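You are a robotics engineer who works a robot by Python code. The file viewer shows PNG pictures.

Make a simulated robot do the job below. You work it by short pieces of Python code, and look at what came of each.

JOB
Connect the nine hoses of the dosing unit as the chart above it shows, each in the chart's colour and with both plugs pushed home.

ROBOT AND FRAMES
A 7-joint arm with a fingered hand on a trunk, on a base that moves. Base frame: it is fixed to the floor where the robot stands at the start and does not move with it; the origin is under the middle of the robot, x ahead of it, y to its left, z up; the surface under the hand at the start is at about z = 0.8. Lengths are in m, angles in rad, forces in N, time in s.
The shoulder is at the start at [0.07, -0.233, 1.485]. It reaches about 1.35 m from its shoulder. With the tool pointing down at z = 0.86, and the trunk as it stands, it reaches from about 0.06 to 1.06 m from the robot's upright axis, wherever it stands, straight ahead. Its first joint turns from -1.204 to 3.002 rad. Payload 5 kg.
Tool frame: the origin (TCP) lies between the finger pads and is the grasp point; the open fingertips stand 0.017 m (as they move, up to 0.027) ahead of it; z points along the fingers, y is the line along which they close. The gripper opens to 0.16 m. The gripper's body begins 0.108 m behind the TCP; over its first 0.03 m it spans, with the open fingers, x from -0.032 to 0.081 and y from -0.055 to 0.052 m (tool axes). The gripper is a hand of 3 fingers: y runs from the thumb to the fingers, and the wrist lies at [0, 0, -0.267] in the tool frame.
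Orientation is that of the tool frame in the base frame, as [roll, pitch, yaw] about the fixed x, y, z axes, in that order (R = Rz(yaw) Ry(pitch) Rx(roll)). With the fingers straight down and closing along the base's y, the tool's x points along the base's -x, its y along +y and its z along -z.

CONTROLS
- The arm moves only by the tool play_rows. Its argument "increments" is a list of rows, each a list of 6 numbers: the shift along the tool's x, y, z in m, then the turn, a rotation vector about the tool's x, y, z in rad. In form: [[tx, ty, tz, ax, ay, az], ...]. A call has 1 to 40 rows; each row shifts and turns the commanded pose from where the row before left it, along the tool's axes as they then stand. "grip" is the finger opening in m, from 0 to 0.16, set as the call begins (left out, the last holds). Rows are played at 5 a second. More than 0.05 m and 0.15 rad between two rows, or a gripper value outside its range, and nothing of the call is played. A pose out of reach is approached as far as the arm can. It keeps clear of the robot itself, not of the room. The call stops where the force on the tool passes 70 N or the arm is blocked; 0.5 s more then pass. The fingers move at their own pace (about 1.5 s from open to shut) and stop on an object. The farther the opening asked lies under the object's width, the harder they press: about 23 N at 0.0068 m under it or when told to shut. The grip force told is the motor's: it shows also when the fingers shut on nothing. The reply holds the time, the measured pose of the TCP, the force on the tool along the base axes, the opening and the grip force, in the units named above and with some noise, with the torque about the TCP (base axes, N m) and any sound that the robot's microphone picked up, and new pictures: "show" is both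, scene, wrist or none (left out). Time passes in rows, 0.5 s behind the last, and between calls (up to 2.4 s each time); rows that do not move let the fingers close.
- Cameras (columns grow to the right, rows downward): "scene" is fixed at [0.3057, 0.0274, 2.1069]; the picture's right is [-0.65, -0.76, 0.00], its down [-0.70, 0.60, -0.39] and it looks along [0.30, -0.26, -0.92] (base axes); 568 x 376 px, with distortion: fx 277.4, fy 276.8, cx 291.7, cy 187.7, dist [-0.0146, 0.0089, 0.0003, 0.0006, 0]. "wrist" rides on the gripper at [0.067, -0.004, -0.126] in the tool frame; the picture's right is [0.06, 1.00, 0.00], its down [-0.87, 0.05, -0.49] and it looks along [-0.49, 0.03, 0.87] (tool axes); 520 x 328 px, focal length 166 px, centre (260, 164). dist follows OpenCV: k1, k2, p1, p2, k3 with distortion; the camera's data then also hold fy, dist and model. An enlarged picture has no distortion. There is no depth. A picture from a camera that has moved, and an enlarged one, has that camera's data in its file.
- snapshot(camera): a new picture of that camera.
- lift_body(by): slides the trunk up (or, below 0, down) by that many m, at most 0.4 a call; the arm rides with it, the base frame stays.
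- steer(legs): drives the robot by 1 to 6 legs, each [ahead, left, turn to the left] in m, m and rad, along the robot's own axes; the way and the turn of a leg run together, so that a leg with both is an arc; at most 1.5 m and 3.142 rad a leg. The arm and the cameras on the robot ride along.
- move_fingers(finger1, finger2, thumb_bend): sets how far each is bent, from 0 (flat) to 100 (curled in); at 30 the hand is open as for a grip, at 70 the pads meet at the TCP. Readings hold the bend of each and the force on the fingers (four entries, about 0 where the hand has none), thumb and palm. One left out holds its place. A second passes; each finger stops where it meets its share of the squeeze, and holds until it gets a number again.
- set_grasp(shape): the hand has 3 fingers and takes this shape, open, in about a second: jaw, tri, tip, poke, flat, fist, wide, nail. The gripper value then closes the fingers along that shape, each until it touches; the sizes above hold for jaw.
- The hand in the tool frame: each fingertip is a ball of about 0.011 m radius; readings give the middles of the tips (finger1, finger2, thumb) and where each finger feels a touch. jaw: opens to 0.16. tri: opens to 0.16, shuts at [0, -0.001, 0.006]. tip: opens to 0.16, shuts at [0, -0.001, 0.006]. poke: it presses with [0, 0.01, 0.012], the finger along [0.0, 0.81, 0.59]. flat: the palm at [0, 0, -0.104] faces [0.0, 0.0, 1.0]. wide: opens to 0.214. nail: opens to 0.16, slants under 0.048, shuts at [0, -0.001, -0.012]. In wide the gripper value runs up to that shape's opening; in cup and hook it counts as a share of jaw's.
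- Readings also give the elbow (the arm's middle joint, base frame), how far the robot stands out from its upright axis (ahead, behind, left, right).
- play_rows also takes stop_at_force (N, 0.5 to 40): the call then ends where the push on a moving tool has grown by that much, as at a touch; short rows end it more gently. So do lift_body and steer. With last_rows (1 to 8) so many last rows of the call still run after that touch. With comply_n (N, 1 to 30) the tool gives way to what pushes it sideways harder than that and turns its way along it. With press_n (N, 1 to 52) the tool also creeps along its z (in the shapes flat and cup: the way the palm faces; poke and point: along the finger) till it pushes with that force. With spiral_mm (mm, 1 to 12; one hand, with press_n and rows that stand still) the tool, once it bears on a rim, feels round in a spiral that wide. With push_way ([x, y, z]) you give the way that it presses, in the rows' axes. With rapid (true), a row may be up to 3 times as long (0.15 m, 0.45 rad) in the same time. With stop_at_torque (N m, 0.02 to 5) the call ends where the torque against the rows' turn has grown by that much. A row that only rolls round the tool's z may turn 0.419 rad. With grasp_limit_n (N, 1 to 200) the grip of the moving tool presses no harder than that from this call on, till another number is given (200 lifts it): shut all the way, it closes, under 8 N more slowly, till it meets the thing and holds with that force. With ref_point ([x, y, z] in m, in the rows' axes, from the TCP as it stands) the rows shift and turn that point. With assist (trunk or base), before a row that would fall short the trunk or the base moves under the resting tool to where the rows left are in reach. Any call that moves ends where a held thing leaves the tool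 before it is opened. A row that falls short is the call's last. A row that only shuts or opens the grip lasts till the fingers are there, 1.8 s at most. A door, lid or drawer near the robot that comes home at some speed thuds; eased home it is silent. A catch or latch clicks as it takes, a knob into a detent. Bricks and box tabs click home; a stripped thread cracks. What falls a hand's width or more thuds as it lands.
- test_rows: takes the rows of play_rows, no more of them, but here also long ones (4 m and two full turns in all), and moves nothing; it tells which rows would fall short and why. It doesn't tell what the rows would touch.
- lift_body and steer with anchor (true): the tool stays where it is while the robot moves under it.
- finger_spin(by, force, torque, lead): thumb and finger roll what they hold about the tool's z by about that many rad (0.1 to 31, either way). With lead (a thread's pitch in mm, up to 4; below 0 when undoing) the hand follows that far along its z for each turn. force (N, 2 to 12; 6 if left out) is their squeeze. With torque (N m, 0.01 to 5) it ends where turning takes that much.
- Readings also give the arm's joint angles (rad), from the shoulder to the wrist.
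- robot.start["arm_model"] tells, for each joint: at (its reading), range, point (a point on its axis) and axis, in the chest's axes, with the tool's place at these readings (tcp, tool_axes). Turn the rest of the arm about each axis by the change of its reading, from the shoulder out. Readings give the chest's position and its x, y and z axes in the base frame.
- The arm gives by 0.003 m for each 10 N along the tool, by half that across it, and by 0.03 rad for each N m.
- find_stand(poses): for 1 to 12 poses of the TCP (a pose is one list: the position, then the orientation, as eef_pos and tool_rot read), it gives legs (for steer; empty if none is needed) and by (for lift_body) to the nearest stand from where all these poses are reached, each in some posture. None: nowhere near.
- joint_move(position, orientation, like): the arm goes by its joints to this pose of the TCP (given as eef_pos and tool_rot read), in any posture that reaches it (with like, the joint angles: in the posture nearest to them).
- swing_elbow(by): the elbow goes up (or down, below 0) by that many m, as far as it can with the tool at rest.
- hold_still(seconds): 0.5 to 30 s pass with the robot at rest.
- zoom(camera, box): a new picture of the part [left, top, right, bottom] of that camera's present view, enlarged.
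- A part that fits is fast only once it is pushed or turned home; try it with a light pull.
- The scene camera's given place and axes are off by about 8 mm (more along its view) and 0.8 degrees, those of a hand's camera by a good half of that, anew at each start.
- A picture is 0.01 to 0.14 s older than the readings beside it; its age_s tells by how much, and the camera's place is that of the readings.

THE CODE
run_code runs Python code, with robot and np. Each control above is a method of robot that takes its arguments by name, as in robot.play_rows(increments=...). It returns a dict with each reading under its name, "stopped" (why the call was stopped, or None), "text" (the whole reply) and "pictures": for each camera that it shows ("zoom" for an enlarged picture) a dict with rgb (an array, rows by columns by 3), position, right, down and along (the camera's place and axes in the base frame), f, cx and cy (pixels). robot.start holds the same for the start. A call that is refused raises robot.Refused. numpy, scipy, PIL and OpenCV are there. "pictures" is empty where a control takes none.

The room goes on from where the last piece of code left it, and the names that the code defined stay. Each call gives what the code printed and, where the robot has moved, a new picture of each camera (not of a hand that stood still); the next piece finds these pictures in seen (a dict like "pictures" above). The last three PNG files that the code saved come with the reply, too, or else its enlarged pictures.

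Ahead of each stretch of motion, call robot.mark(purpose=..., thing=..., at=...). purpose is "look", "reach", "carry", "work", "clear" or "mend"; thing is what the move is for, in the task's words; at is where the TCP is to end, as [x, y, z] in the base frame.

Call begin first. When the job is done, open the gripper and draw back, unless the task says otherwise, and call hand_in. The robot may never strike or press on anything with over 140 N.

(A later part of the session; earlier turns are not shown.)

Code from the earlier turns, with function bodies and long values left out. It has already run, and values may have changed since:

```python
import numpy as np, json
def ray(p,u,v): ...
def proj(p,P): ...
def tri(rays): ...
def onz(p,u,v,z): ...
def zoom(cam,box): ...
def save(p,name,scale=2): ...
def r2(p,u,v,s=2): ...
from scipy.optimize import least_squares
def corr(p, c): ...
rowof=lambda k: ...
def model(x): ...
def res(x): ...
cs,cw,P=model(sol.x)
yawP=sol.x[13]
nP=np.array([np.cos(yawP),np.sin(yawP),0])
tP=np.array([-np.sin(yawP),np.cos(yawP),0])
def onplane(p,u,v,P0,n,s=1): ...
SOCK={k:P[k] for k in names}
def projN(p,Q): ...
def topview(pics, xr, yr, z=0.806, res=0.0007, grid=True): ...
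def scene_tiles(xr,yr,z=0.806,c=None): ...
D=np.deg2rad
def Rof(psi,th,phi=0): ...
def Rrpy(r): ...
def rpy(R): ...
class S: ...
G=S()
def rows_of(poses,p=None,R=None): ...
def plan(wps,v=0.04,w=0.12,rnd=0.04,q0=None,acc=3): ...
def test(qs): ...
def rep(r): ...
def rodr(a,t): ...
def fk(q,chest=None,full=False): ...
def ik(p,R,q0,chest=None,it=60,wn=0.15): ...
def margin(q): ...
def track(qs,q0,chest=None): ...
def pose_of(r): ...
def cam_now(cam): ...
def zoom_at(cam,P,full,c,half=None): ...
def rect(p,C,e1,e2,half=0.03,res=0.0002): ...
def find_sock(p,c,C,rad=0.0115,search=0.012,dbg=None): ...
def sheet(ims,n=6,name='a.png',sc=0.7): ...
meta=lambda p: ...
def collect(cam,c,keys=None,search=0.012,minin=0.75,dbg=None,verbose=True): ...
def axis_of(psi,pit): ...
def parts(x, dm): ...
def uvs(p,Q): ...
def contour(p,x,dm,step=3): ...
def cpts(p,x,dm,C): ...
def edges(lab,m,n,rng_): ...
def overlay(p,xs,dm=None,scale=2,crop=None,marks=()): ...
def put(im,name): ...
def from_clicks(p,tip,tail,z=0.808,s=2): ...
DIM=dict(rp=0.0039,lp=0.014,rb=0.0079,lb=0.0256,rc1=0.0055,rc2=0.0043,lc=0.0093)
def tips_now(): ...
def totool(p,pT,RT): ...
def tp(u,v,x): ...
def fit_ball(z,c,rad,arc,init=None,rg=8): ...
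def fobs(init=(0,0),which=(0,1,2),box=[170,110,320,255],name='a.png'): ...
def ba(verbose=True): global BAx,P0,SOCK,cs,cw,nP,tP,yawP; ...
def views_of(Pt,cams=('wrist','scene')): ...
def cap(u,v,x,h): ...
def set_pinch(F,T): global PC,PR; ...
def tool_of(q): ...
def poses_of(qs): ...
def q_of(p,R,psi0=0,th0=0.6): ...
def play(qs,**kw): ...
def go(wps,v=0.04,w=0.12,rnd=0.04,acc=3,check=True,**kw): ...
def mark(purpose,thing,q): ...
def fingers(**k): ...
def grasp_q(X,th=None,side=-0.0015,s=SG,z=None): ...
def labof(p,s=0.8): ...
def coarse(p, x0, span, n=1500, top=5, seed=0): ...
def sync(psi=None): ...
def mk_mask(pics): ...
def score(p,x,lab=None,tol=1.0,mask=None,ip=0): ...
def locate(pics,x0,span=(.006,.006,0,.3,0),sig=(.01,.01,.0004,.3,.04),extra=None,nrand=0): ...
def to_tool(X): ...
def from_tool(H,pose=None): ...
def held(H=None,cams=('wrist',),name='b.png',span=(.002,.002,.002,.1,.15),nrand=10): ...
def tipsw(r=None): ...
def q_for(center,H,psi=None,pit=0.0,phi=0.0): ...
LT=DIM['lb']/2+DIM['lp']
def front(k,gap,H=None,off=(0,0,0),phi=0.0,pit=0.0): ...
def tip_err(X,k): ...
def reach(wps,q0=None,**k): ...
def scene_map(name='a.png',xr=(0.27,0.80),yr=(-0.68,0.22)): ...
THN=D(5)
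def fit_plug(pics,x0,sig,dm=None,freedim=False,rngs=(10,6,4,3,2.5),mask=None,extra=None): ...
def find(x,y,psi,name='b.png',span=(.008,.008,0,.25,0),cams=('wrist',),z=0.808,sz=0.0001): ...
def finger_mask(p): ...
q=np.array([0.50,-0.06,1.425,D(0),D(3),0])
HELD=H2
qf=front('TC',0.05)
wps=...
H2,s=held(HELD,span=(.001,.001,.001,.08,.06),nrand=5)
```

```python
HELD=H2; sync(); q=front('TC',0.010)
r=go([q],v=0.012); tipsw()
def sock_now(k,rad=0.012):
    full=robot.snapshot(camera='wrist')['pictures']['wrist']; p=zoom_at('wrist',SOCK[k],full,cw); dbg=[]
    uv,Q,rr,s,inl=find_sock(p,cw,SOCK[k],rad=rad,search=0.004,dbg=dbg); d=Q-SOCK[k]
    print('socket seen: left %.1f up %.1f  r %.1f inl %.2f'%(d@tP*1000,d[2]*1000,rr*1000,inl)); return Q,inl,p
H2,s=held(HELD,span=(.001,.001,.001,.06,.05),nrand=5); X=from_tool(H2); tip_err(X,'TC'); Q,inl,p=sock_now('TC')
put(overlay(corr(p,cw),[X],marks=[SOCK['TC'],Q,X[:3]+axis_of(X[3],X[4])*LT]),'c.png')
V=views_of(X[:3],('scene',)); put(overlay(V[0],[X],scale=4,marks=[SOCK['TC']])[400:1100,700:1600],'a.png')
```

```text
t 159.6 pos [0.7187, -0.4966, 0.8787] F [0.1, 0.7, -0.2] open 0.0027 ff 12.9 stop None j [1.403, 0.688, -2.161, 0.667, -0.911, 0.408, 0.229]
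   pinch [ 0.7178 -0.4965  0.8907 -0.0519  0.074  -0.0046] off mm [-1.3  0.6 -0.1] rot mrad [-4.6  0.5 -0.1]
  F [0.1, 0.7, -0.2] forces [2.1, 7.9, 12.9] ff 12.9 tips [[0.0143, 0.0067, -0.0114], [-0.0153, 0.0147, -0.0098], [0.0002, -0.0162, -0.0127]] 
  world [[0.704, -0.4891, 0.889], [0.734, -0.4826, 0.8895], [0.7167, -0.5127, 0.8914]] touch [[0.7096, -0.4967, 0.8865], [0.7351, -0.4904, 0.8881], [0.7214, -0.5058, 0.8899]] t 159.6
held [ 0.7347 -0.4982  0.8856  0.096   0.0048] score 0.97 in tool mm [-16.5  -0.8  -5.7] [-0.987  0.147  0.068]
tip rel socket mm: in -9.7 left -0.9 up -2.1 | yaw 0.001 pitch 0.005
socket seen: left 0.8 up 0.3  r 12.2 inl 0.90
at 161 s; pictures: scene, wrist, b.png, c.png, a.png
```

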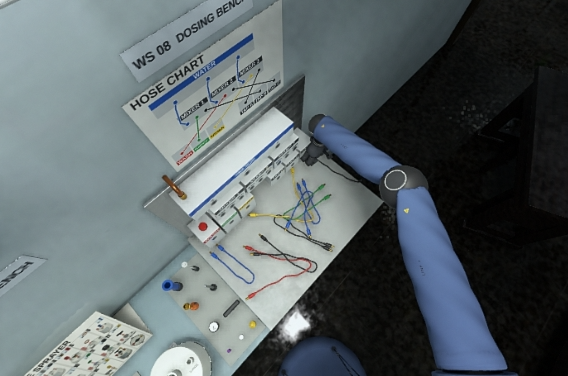

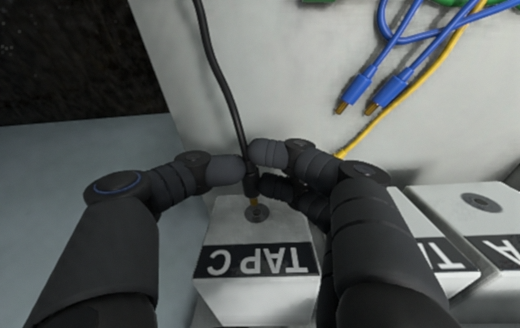

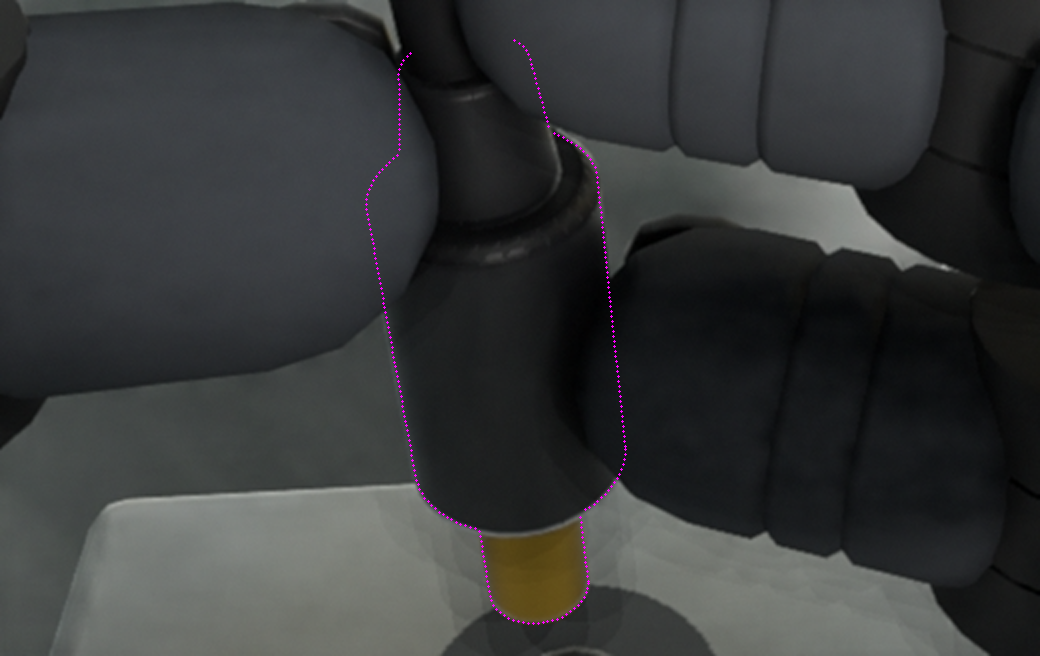

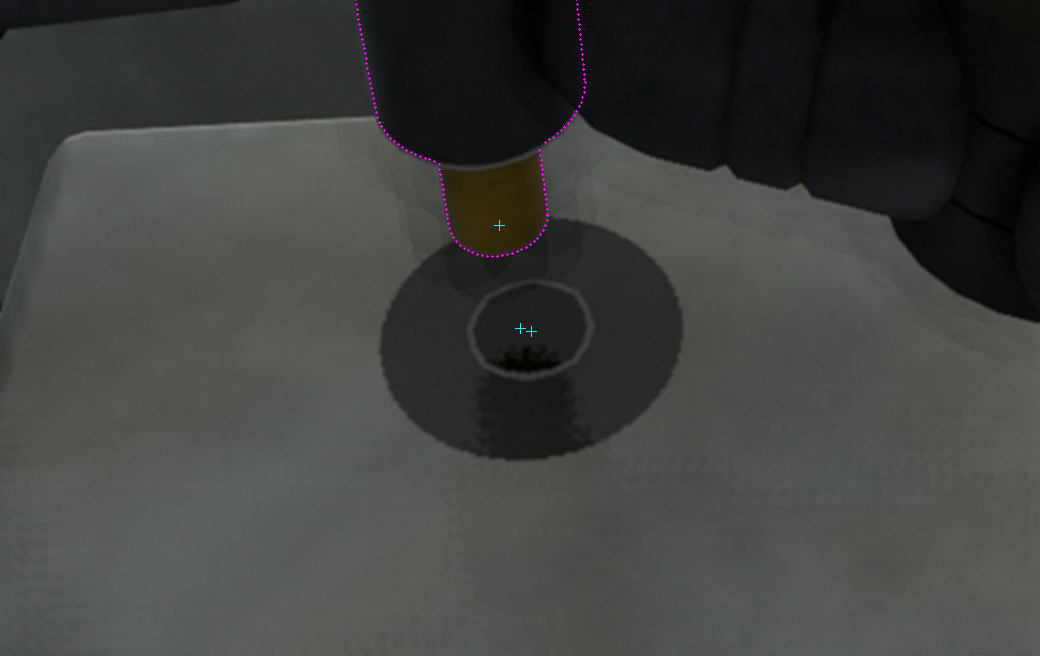

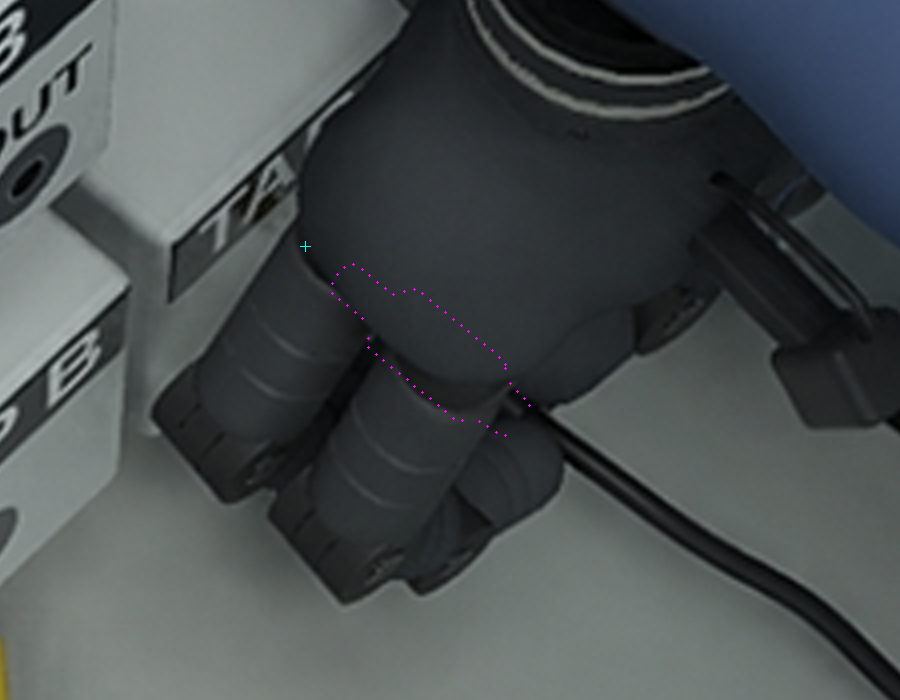

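```python
def camRp(p):
    U,_,Vt=np.linalg.svd(np.array([p['right'],p['down'],p['along']]).T); return np.array(p['position']),U@Vt
acc_=[]
pc,Rc=camRp(robot.start['pictures']['wrist']); pT,RT=pose_of(robot.start); CP=RT.T@(pc-pT); CR=RT.T@Rc; print(CP,CR)
def now():
    p=robot.snapshot(camera='wrist')['pictures']['wrist']; pc,Rc=camRp(p); R=Rc@CR.T; return pc-R@CP,R
print(now()[0],G.last['eef_pos'])
def sync(psi=None):
    G.p,G.R=now(); G.q=q_of(G.p,G.R,G.q[3] if psi is None else psi)
def to_tool(X):
    pT,RT=now(); return RT.T@(X[:3]-pT),RT.T@axis_of(X[3],X[4])
def from_tool(H,pose=None):
    pT,RT=pose or now(); a=RT@H[1]; return np.r_[pT+RT@H[0],np.arctan2(a[1],a[0]),np.arcsin(a[2])]
def held(H=None,zt=None,name='b.png',span=(.0015,.0015,.0005,.08,.05),nrand=5,sz=0.0002):
    H=H or HELD; pose=now(); X0=from_tool(H,pose); V=views_of(X0[:3],('wrist',)); zt=H[0][2] if zt is None else zt
    ex=lambda x:[((pose[1].T@(x[:3]-pose[0]))[2]-zt)/sz]
    X,s=locate(V,X0,span=span,sig=(.004,.004,.004,.3,.1),nrand=nrand,extra=ex); Hn=to_tool(X)
    print('held',X.round(4),'score %.2f'%s,'in tool mm',(Hn[0]*1000).round(1),Hn[1].round(3))
    if name: put(overlay(V[0],[X]),name)
    return Hn,s
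H2,s=held(H2,zt=-0.0072); HELD=H2; X=from_tool(H2); t=tip_err(X,'TC'); d=(Q-SOCK['TC'])-t; d-=nP*(d@nP); print(d*1000)
sync(); q0=G.q.copy()
def along(q,dist,off=(0,0,0)): return q+np.r_[nP*dist+np.array(off),0,0,0]
mark('work','black hose plug into TAP C',along(q0,0.025,d))
r=go([along(q0,0.005,d)],v=0.003,acc=1)
r=go([along(q0,0.026,d)],v=0.002,acc=1,stop_at_force=4); tipsw(); print(r['text'][-300:])
H2,s=held(HELD); X=from_tool(H2); tip_err(X,'TC')
save(zoom('wrist',[205,150,310,240]),'c.png')
```

```text
[ 0.0654 -0.0035 -0.1247] [[ 0.0616 -0.869  -0.491 ]
 [ 0.9981  0.0539  0.0298]
 [ 0.0006 -0.4919  0.8707]]
[ 0.7183 -0.4969  0.8799] [0.7187, -0.4966, 0.8787]
held [ 0.7321 -0.4981  0.8881  0.0965 -0.007 ] score 0.92 in tool mm [-14.5  -0.5  -7.1] [-0.986  0.145  0.08 ]
tip rel socket mm: in -12.2 left -0.5 up 0.1 | yaw 0.001 pitch -0.007
[-0.1258  1.3168  0.1619]
t 161.7 pos [0.7232, -0.4948, 0.8783] F [-0.5, 0.7, -0.6] open 0.0027 ff 12.3 stop None j [1.398, 0.672, -2.164, 0.641, -0.911, 0.422, 0.225]
   pinch [ 0.7223 -0.4947  0.8903 -0.0519  0.074  -0.0046] off mm [ 0.1  0.3 -1.8] rot mrad [-2.9  0.4 -2.7]
t 163.5 pos [0.7312, -0.4954, 0.8797] F [-0.7, 0.3, 0.4] open 0.0024 ff 16.3 stop stopped in row 5: the force on the tool changed by as much as was asked; the commanded pose now lies on the row's line, as far along as the tool got j [1.395, 0.656, -2.168, 0.611, -0.915, 0.438, 0.218]
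   pinch [ 0.7303 -0.4953  0.8917 -0.0508  0.077  -0.0026] off mm [0. 0. 0.] rot mrad [0. 0. 0.]
  F [-0.7, 0.3, 0.4] forces [2.2, 9.0, 15.5] ff 16.3 tips [[0.0143, 0.0067, -0.0114], [-0.0157, 0.016, -0.0117], [0.0002, -0.0162, -0.0127]] 
  world [[0.7164, -0.4879, 0.8899], [0.7467, -0.4801, 0.8925], [0.7292, -0.5115, 0.8924]] touch [[0.7224, -0.4948, 0.8892], [0.7467, -0.489, 0.8898], [0.7343, -0.5042, 0.8904]] t 163.5
: [0.966, 0.28, 0.28, 0.77]
chest position: [-0.1939, 0.1892, 1.529]
chest axes: [[1.0, -0.006, -0.0053], [0.006, 1.0, 0.0054], [0.0052, -0.0054, 1.0]]
stopped in row 5: the force on the tool changed by as much as was asked; the commanded pose now lies on the row's line, as far along as the tool got
held [ 0.7431 -0.4957  0.8892  0.0949 -0.0231] score 0.87 in tool mm [-14.7  -0.6  -7.1] [-0.985  0.145  0.097]
tip rel socket mm: in -1.0 left 0.8 up 0.7 | yaw -0.000 pitch -0.023
at 164 s; pictures: scene, wrist, b.png, c.png
```

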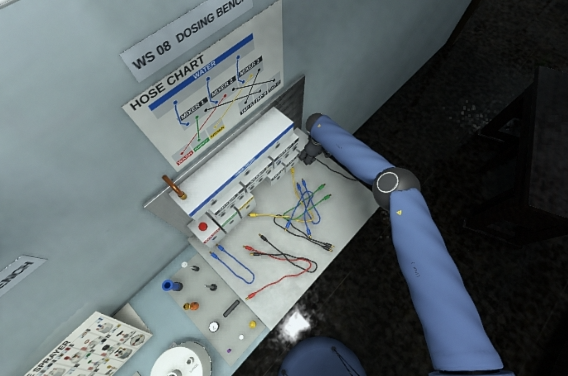

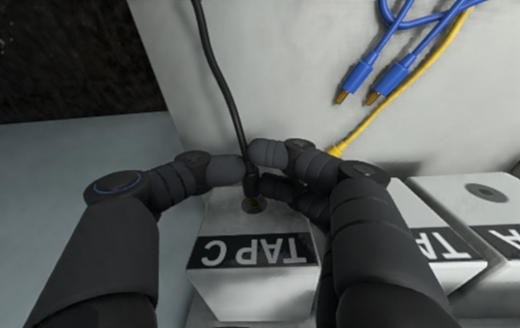

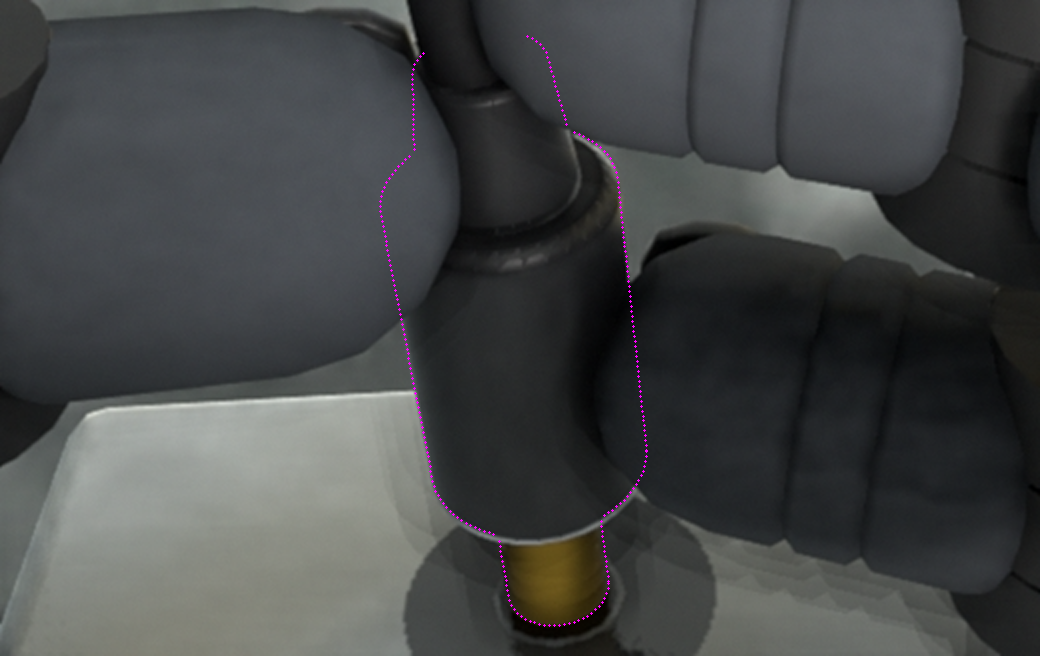

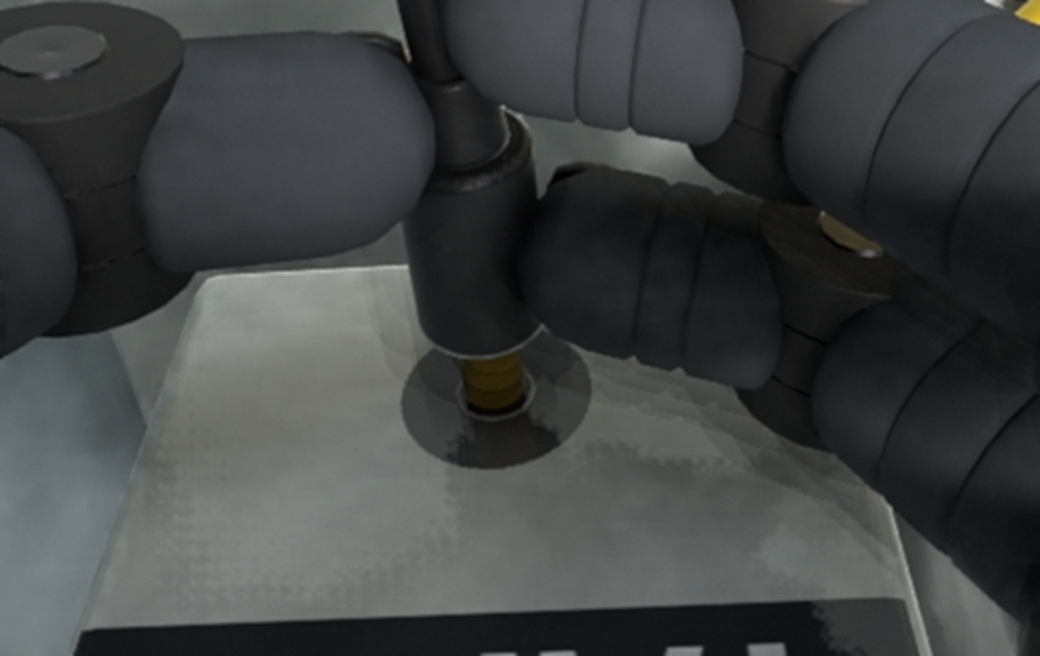

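```python
def press(n=12,spiral=3,rows=3):
    p,R=now(); a=dict(increments=[[0,0,0,0,0,0]]*rows,press_n=n,push_way=[float(v) for v in R.T@nP])
    if spiral: a['spiral_mm']=spiral
    r=robot.play_rows(**a); G.last=r; sync(); d=G.p-p
    print('press went in %.1f left %.1f up %.1f'%(d@nP*1000,d@tP*1000,d[2]*1000),'| stop:',r['stopped'],{k:v for k,v in r.items() if k in('sound','mean force','moment')}); tipsw(); return r
r=press(); print(r['text'])
H2,s=held(HELD); X=from_tool(H2); tip_err(X,'TC')
save(zoom('wrist',[205,150,340,270]),'c.png'); save(zoom('scene',[295,125,345,175]),'a.png')
```

```text
press went in 8.8 left -0.6 up -0.2 | stop: stopped in row 3: it sank and bears again, or is held from two sides; the commanded pose is now the measured one {'mean force': [-4.41, 0.02, 0.89], 'moment': [0.0, -0.06, -0.01]}
  F [-3.7, -0.5, -1.1] forces [2.4, 9.4, 17.8] ff 18.4 tips [[0.0148, 0.0052, -0.0124], [-0.0157, 0.016, -0.0117], [0.0002, -0.0157, -0.0141]] 
  world [[0.7247, -0.488, 0.8912], [0.7555, -0.4783, 0.8938], [0.7383, -0.5094, 0.8947]] touch [[0.7322, -0.4929, 0.8897], [0.7554, -0.4878, 0.8911], [0.7432, -0.503, 0.8922]] t 167.3
time: 167.3
eef_pos: [0.7406, -0.4939, 0.8806]
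tool_rot: [-3.132, 0.111, 3.106]
wrist_force: [-3.7, -0.5, -1.1]
mean force: [-4.41, 0.02, 0.89]
moment: [0.0, -0.06, -0.01]
opening: 0.0029
finger_force: 18.4
shape: nail
bend: [76.0, 72.0, 59.0]
finger forces: [2.4, 9.4, 0.0, 0.1, 17.8, 0.1]
fingertips: [[0.0148, 0.0052, -0.0124], [-0.0157, 0.016, -0.0117], [0.0002, -0.0157, -0.0141]]
touch: [[0.0074, 0.0006, -0.01], [-0.0156, 0.0065, -0.0089], [-0.0042, -0.0091, -0.0111]]
joint angles: [1.393, 0.665, -2.15, 0.625, -0.885, 0.408, 0.211]
elbow: [0.3145, -0.3592, 1.4275]
joints allow a turn about the tool's z of: [3.665, -3.491]
the tool went since the first touch: [0.0057, 0.0001, -0.0002]
trunk travel left (down, up): [-0.919, 0.021]
robot x, y, heading: [-0.2044, 0.1974, -0.005]
stands out: [0.973, 0.28, 0.28, 0.769]
chest position: [-0.1939, 0.1891, 1.529]
chest axes: [[1.0, -0.0057, -0.0052], [0.0057, 1.0, 0.0054], [0.0052, -0.0055, 1.0]]
stopped in row 3: it sank and bears again, or is held from two sides; the commanded pose is now the measured one
held [ 0.7526 -0.4951  0.8895  0.1243 -0.009 ] score 0.69 in tool mm [-15.6  -0.5  -7.1] [-0.981  0.156  0.117]
tip rel socket mm: in 8.4 left 1.3 up 1.5 | yaw 0.029 pitch -0.009
at 167 s; pictures: scene, wrist, b.png, c.png, a.png
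```

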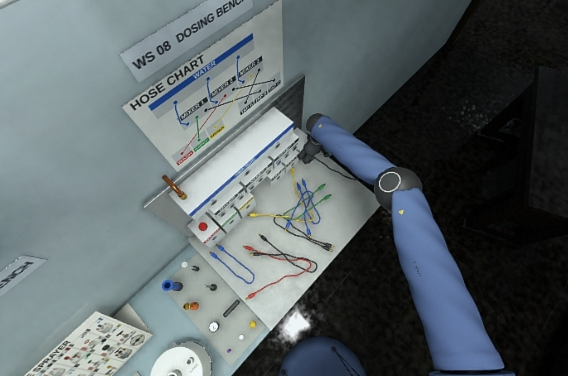

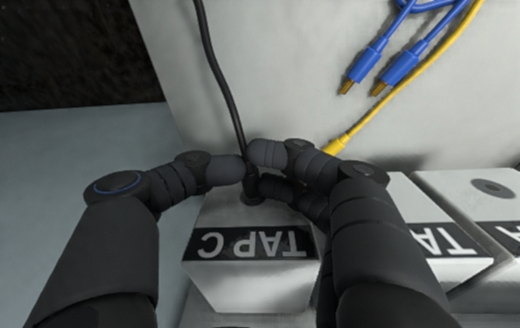

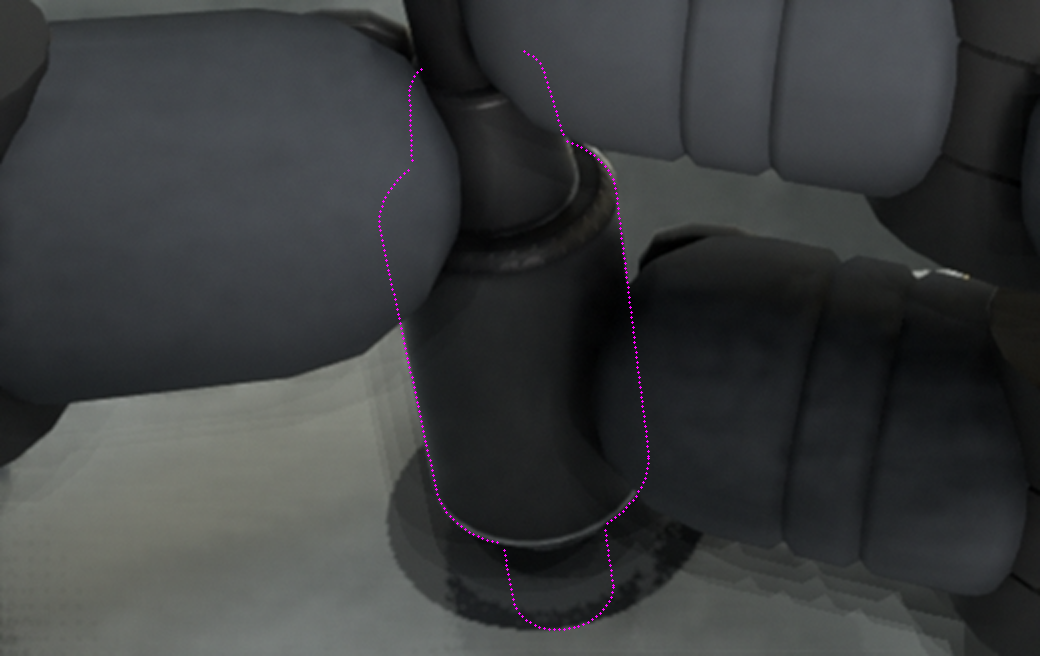

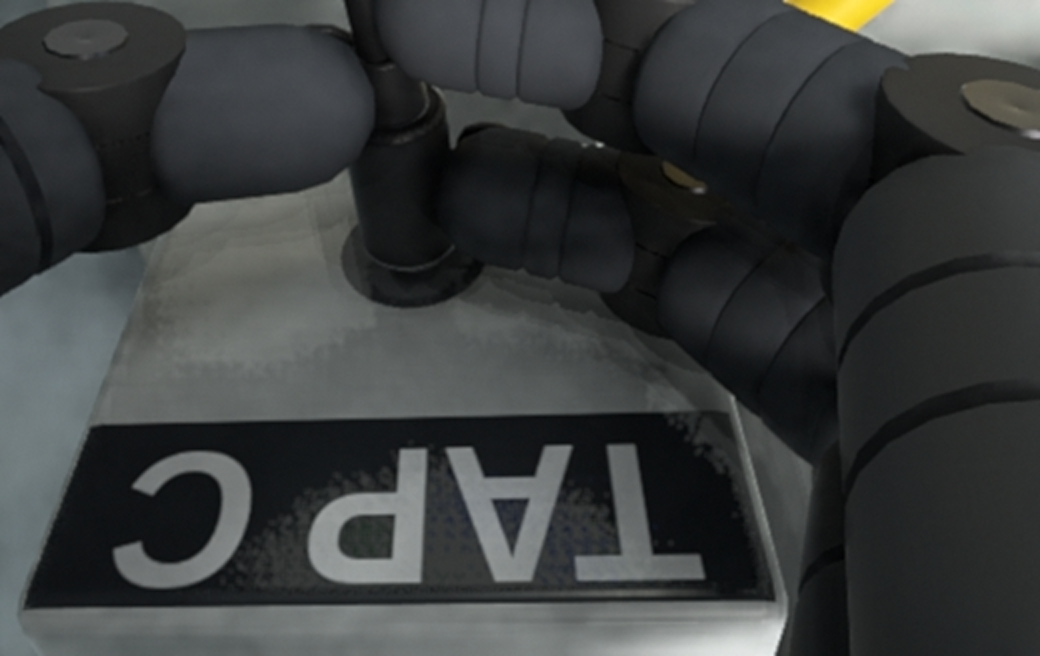

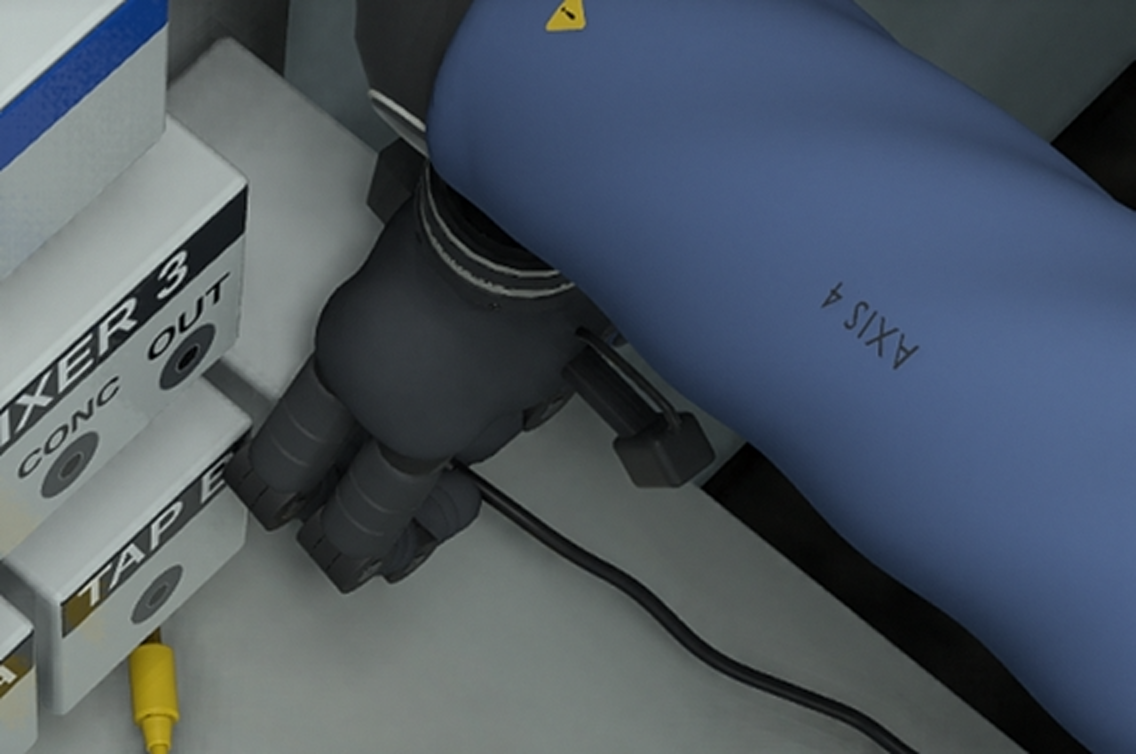

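```python
r=press(n=15,spiral=0,rows=8); print(r['text'])
H2,s=held(HELD); X=from_tool(H2); tip_err(X,'TC')
save(zoom('wrist',[205,150,340,270]),'c.png')
```

```text
press went in 3.5 left 0.4 up -0.1 | stop: None {'mean force': [-12.37, 0.22, 0.72], 'moment': [0.0, -0.29, 0.25]}
  F [-13.7, 0.3, 0.6] forces [3.1, 16.4, 18.4] ff 18.0 tips [[0.0148, 0.0052, -0.0124], [-0.0157, 0.016, -0.0117], [0.0002, -0.0157, -0.0141]] 
  world [[0.7266, -0.4884, 0.8896], [0.7573, -0.4784, 0.8923], [0.7404, -0.5096, 0.8931]] touch [[0.7332, -0.4937, 0.8879], [0.7577, -0.4867, 0.8898], [0.7455, -0.5027, 0.8908]] t 169.0
time: 169.0
eef_pos: [0.7426, -0.4941, 0.879]
tool_rot: [-3.134, 0.115, 3.117]
wrist_force: [-13.7, 0.3, 0.6]
mean force: [-12.37, 0.22, 0.72]
moment: [0.0, -0.29, 0.25]
opening: 0.0029
finger_force: 18.0
shape: nail
bend: [76.0, 72.0, 59.0]
finger forces: [3.1, 16.4, 0.0, 0.1, 18.4, 0.0]
fingertips: [[0.0148, 0.0052, -0.0124], [-0.0157, 0.016, -0.0117], [0.0002, -0.0157, -0.0141]]
touch: [[0.0083, 0.0001, -0.0099], [-0.0161, 0.0077, -0.0091], [-0.0044, -0.0086, -0.0113]]
joint angles: [1.384, 0.651, -2.154, 0.597, -0.881, 0.424, 0.199]
elbow: [0.3191, -0.3547, 1.4221]
joints allow a turn about the tool's z of: [3.142, -3.491]
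trunk travel left (down, up): [-0.919, 0.021]
robot x, y, heading: [-0.2045, 0.1973, -0.007]
stands out: [0.976, 0.28, 0.28, 0.769]
chest position: [-0.1949, 0.1878, 1.5289]
chest axes: [[1.0, -0.0063, -0.004], [0.0063, 1.0, 0.0053], [0.004, -0.0054, 1.0]]
heard: snap
held [ 0.7557 -0.4941  0.8895  0.1211 -0.0948] score 0.76 in tool mm [-15.3  -0.4  -7.1] [-0.967  0.147  0.206]
tip rel socket mm: in 11.6 left 1.9 up -0.9 | yaw 0.026 pitch -0.095
at 169 s; pictures: scene, wrist, b.png, c.png
```

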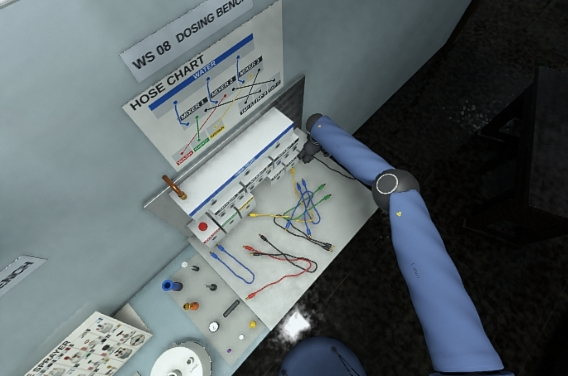

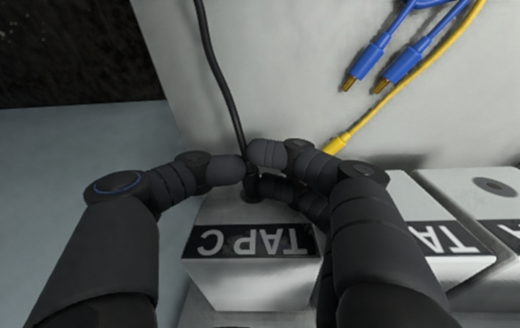

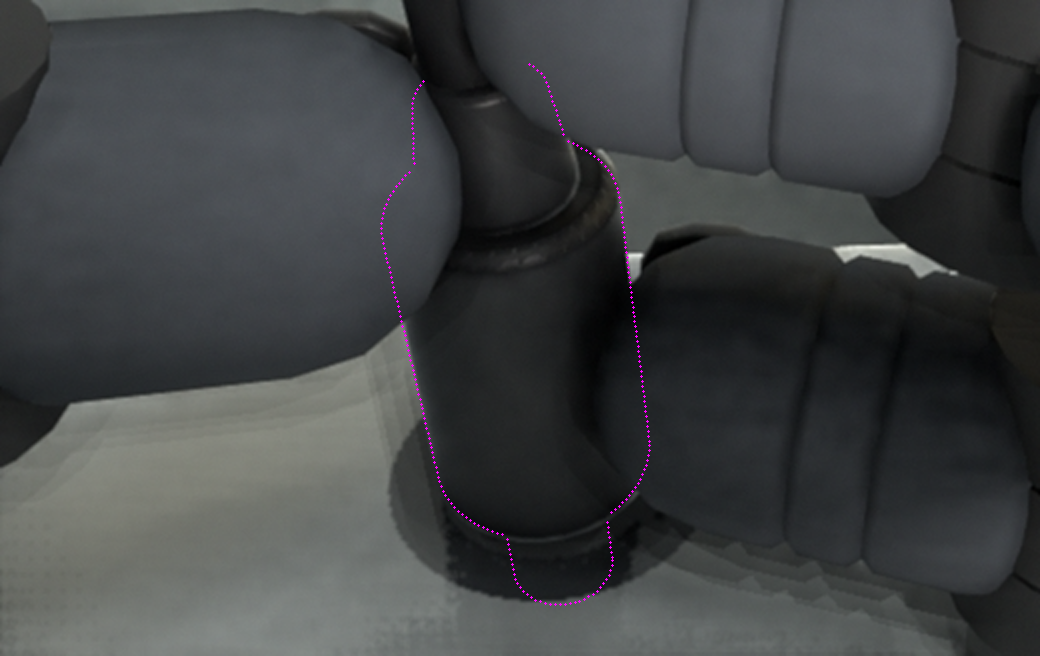

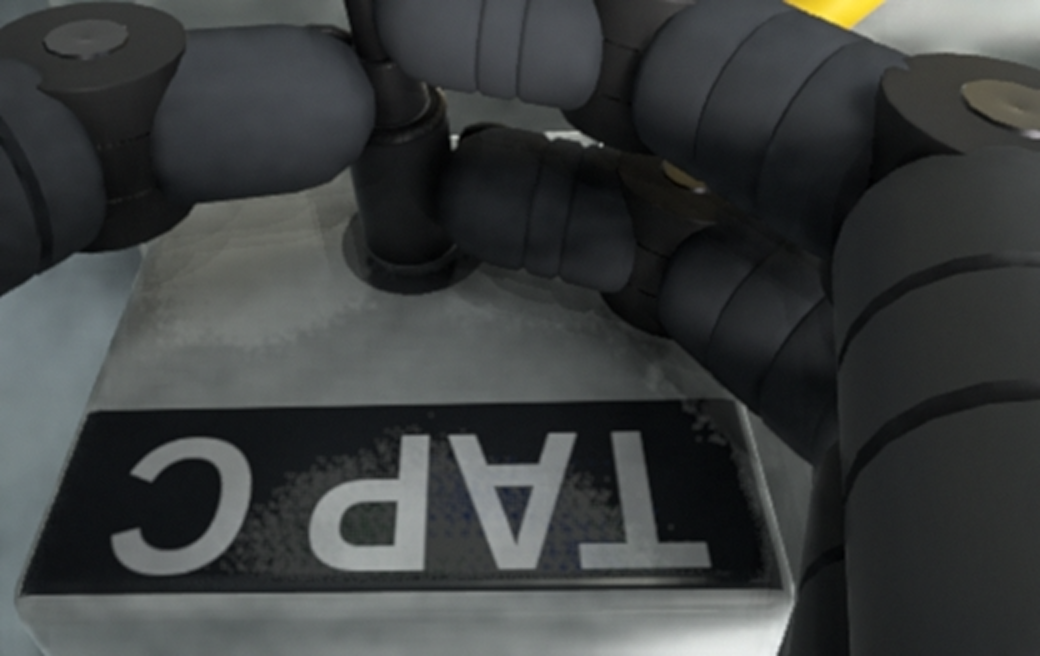

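```python
sync(); q0=G.q.copy()
r=go([along(q0,-0.005)],v=0.001,acc=1,check=False,stop_at_force=17); tipsw()
p0=now()[0]; print('moved',(p0-tool_of(q0)[0])@nP*1000)
H2,s=held(HELD,name=None); X=from_tool(H2); tip_err(X,'TC')
```

```text
t 170.6 pos [0.7424, -0.4932, 0.8786] F [2.2, -0.7, -0.2] open 0.0024 ff 18.4 stop None j [1.393, 0.665, -2.147, 0.627, -0.883, 0.403, 0.206]
   pinch [ 0.741  -0.493   0.8905 -0.0278  0.117  -0.0105] off mm [ 6.   0.6 -2. ] rot mrad [-3.2 -1.5 -1.7]
  F [2.2, -0.7, -0.2] forces [1.6, 11.8, 15.6] ff 18.4 tips [[0.0148, 0.0052, -0.0124], [-0.0157, 0.016, -0.0117], [0.0002, -0.0157, -0.0141]] 
  world [[0.7264, -0.4874, 0.8891], [0.7571, -0.4775, 0.8919], [0.7401, -0.5087, 0.8927]] touch [[0.7334, -0.4924, 0.8876], [0.7575, -0.487, 0.8898], [0.7449, -0.5017, 0.8891]] t 170.6
moved -0.8379287438761728
held [ 0.7552 -0.4941  0.8901  0.1016 -0.1026] score 0.73 in tool mm [-15.6  -0.7  -7.1] [-0.969  0.129  0.212]
tip rel socket mm: in 11.0 left 1.4 up -0.5 | yaw 0.006 pitch -0.103
at 171 s; pictures: scene, wrist, 524_zoom.png
```

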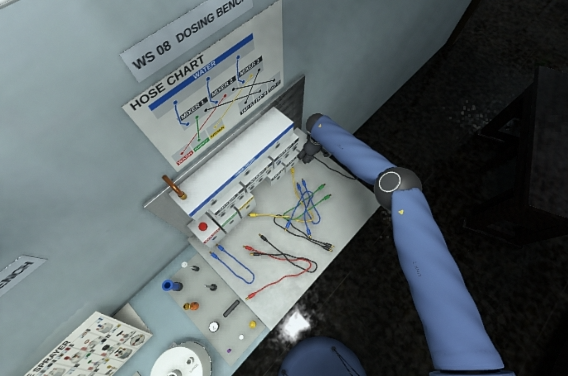

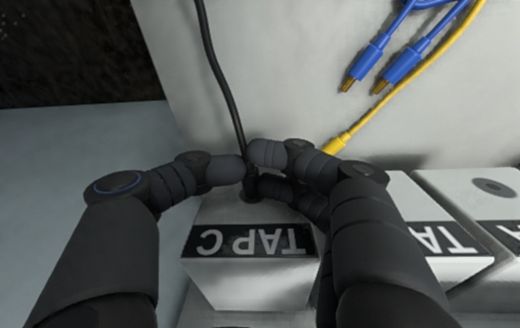

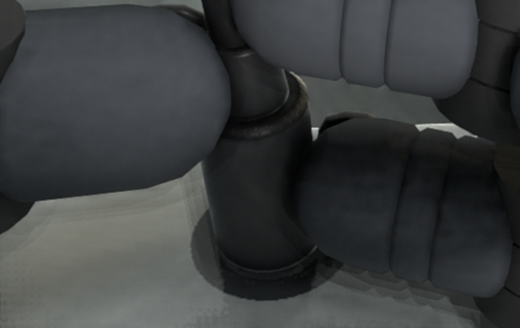

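```python
r=go([along(G.q,-0.001)],v=0.001,acc=1,check=False); tipsw()
mark('clear','black hose plug in TAP C',along(G.q,-0.03,(0,0,0.06)))
r=go([along(G.q,0.001)],v=0.001,acc=1,check=False,grip=0.022); tipsw(); sync()
r=go([along(G.q,-0.006,(0,0,0.025)),along(G.q,-0.035,(0,0,0.05))],v=0.012,rnd=0.015); tipsw()
def home_X(k,gap=0.): return np.r_[SOCK[k]-nP*(DIM['lb']/2+gap),yawP,0]
V=views_of(SOCK['TC'],('wrist','scene')); put(overlay(V[0],[home_X('TC')]),'b.png'); put(overlay(V[1],[home_X('TC')],scale=4)[400:1100,700:1600],'a.png')
```

```text
t 171.2 pos [0.7422, -0.4931, 0.879] F [4.6, -0.1, -1.9] open 0.0024 ff 17.9 stop None j [1.395, 0.667, -2.147, 0.628, -0.883, 0.401, 0.208]
   pinch [ 0.7409 -0.4929  0.8909 -0.0309  0.113  -0.0115] off mm [ 6.8  0.8 -1.6] rot mrad [-4.1  2.6 -4.8]
  F [4.6, -0.1, -1.9] forces [1.3, 10.5, 14.7] ff 17.9 tips [[0.0148, 0.0052, -0.0124], [-0.0157, 0.016, -0.0117], [0.0005, -0.0155, -0.0131]] 
  world [[0.7263, -0.4873, 0.8896], [0.757, -0.4774, 0.8922], [0.7398, -0.5084, 0.8921]] touch [[0.7331, -0.4934, 0.8877], [0.7577, -0.486, 0.8889], [0.7443, -0.502, 0.8891]] t 171.2
t 172.7 pos [0.7414, -0.4945, 0.8798] F [-0.1, -1.0, -0.5] open 0.0225 ff 0.0 stop None j [1.391, 0.663, -2.147, 0.621, -0.885, 0.405, 0.206]
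   pinch [ 0.7401 -0.4943  0.8917 -0.0329  0.113  -0.0115] off mm [ 5.  -0.7 -0.8] rot mrad [-4.1  2.6 -6.8]
  F [-0.1, -1.0, -0.5] forces [0.0, 0.4, 0.0] ff 0.0 tips [[0.014, 0.0217, -0.0126], [-0.0145, 0.021, -0.0114], [0.0006, -0.0232, -0.0121]] 
  world [[0.7268, -0.4722, 0.8905], [0.7552, -0.4738, 0.8925], [0.7387, -0.5175, 0.892]] touch [None, [0.7667, -0.4464, 0.9008], None] t 172.7
t 174.6 pos [0.7058, -0.4974, 0.9287] F [-1.4, -0.1, 0.4] open 0.0221 ff 0.1 stop None j [1.494, 0.808, -2.112, 0.888, -0.939, 0.272, 0.239]
   pinch [ 0.7044 -0.4972  0.9406 -0.031   0.114  -0.0125] off mm [ 0.6  0.3 -3.5] rot mrad [-0.1 -1.5 -0.7]
  F [-1.4, -0.1, 0.4] forces [0.0, 0.0, 0.0] ff 0.1 tips [[0.014, 0.0217, -0.0126], [-0.0145, 0.021, -0.0106], [0.0006, -0.0232, -0.0121]] 
  world [[0.6911, -0.4751, 0.9394], [0.7196, -0.4767, 0.9406], [0.7031, -0.5204, 0.9409]] touch [] t 174.6
at 175 s; pictures: scene, wrist, b.png, a.png
```

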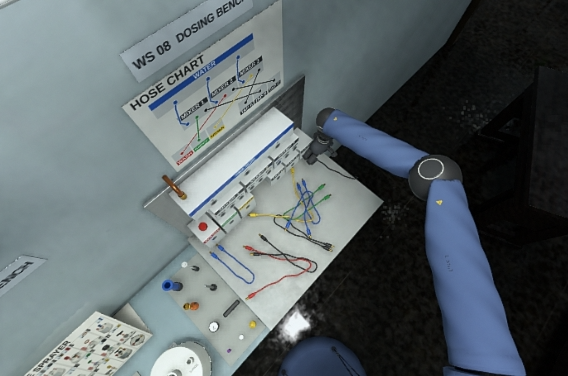

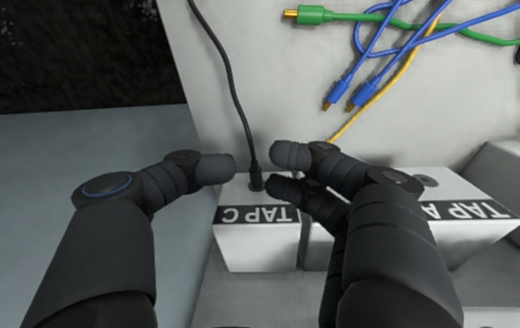

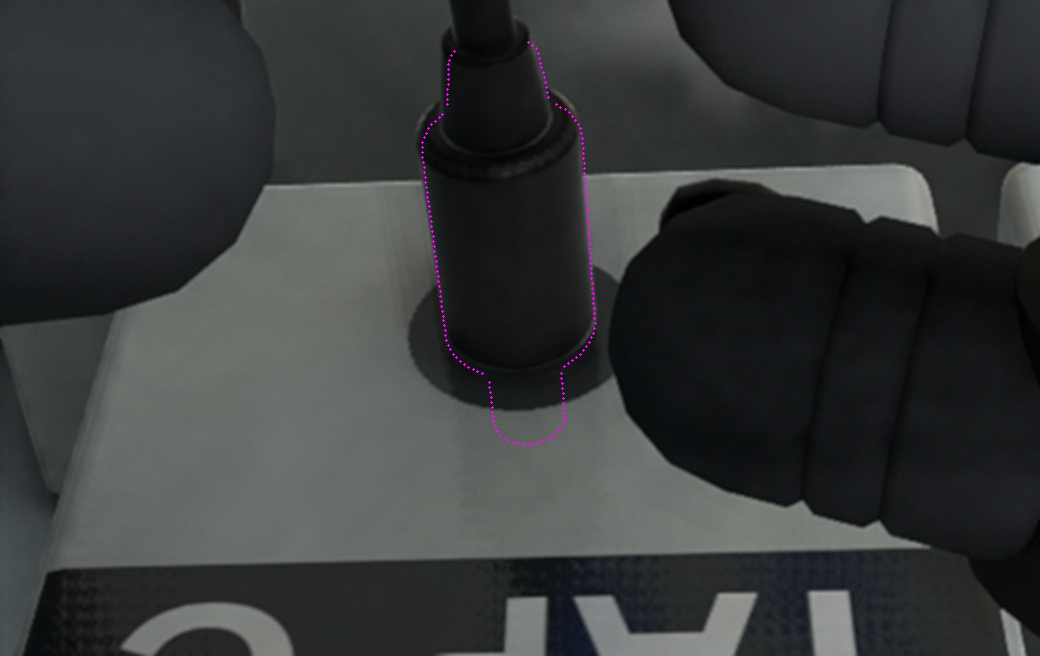

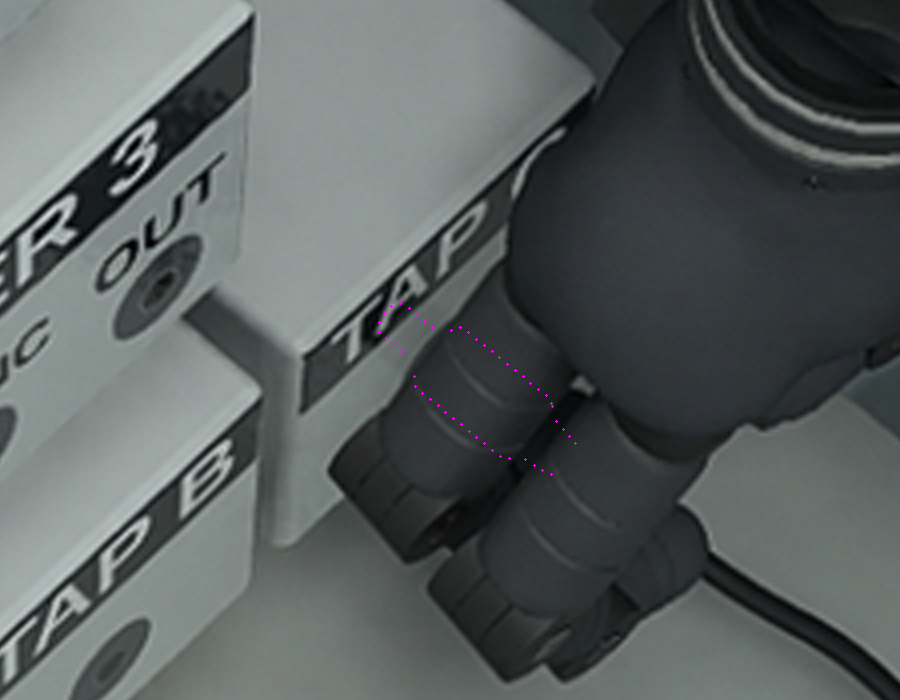

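```python
sync(); q=np.array([0.545,-0.412,0.868,D(-92),THN,0]); mark('reach','green hose plug',q)
r=go([[0.63,-0.46,0.95,D(-25),THN,0],q],v=0.03,w=0.14,rnd=0.05,grip=0.024)
X,s=find(0.545,-0.425,D(-92),span=(.012,.012,0,.25,0))
V=views_of(SOCK['TC'],('scene',)); put(np.hstack([overlay(V[0],[home_X('TC')],scale=5)[700:1200,1050:1650],overlay(V[0],[],scale=5)[700:1200,1050:1650]]),'a.png')
```

```text
t 178.4 pos [0.5452, -0.413, 0.8574] F [-0.1, -1.2, -0.6] open 0.0232 ff 0.1 stop None j [1.295, 0.991, -1.82, 1.342, -1.101, -0.126, 1.963]
   pinch [ 0.5452 -0.412   0.8694 -1.6046  0.084  -0.0006] off mm [0.2 0.  1.4] rot mrad [3.3 0.5 1.1]
plug [ 0.5425 -0.4268  0.808  -1.6907 -0.0025] score 0.61
at 178 s; pictures: scene, wrist, b.png, a.png
```

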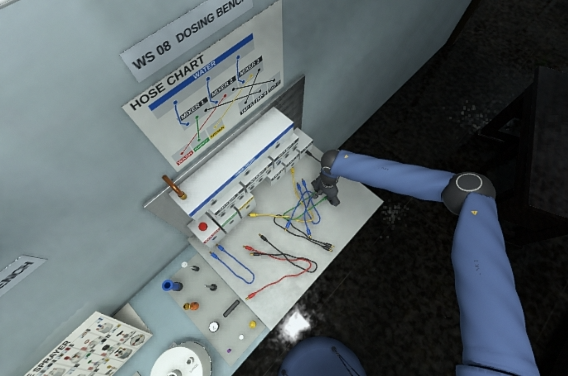

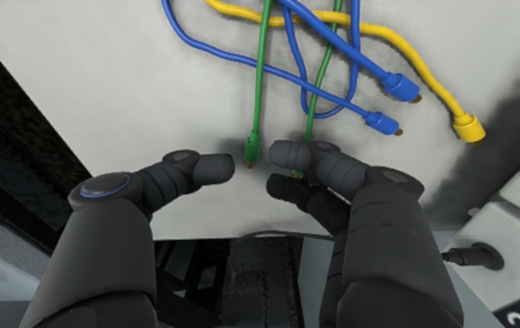

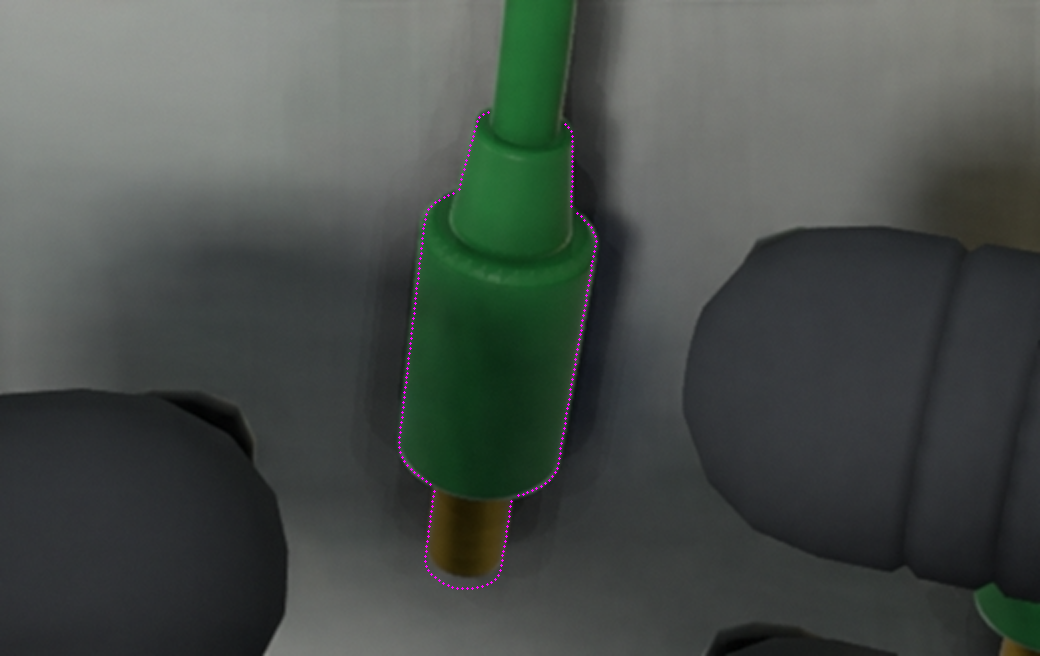

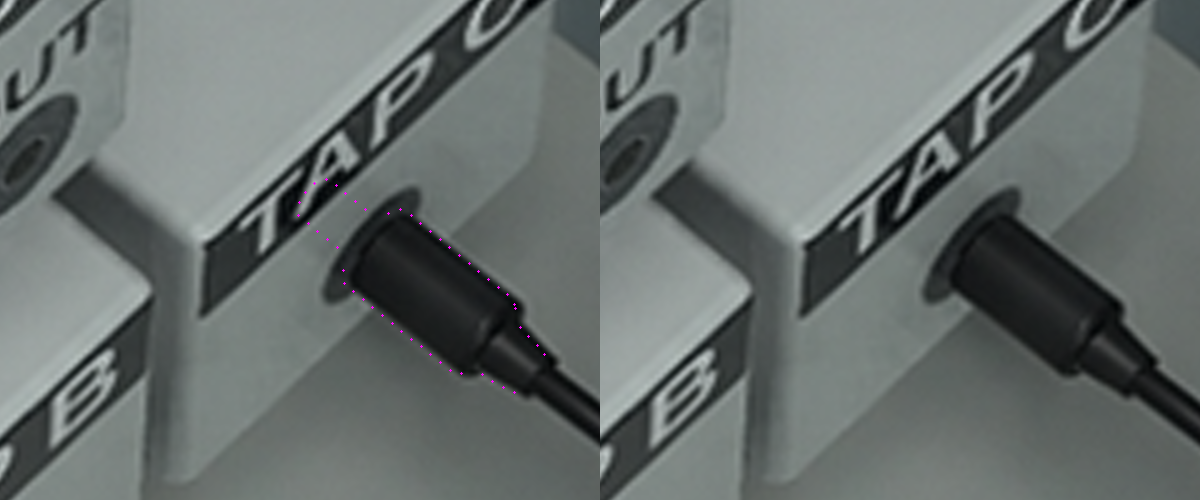

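```python
def fit_dims(p,x0,dm):
    keys=list(dm); lab=labof(p); x=np.array(x0); d=dict(dm)
    for rg in (10,6,4,3,2.5):
        C=contour(p,x,d,step=2); m=cpts(p,x,d,C); tg,w=edges(lab,m,C[:,4:6],rg)
        def res(y):
            dd=dict(zip(keys,y[3:])); xx=np.r_[y[:2],0.8+dd['rb'],y[2],0]
            return np.r_[((cpts(p,xx,dd,C)-tg)*C[:,4:6]).sum(1)*w]
        s=least_squares(res,np.r_[x[:2],x[3],[d[k] for k in keys]],loss='cauchy',x_scale=np.r_[.001,.001,.03,[.001]*7]); d=dict(zip(keys,s.x[3:])); x=np.r_[s.x[:2],0.8+d['rb'],s.x[2],0]
    return x,d
VG=views_of(X[:3],('wrist',))[0]
x,d=fit_dims(VG,X,DIM); print(x,{k:round(float(v)*1000,2) for k,v in d.items()})
put(overlay(VG,[x],d),'b.png')
```

```text
[ 0.5425 -0.4267  0.8082 -1.69    0.    ] {'rp': 4.03, 'lp': 12.34, 'rb': 8.16, 'lb': 25.59, 'rc1': 5.66, 'rc2': 4.26, 'lc': 9.64}
at 178 s; pictures: b.png
```

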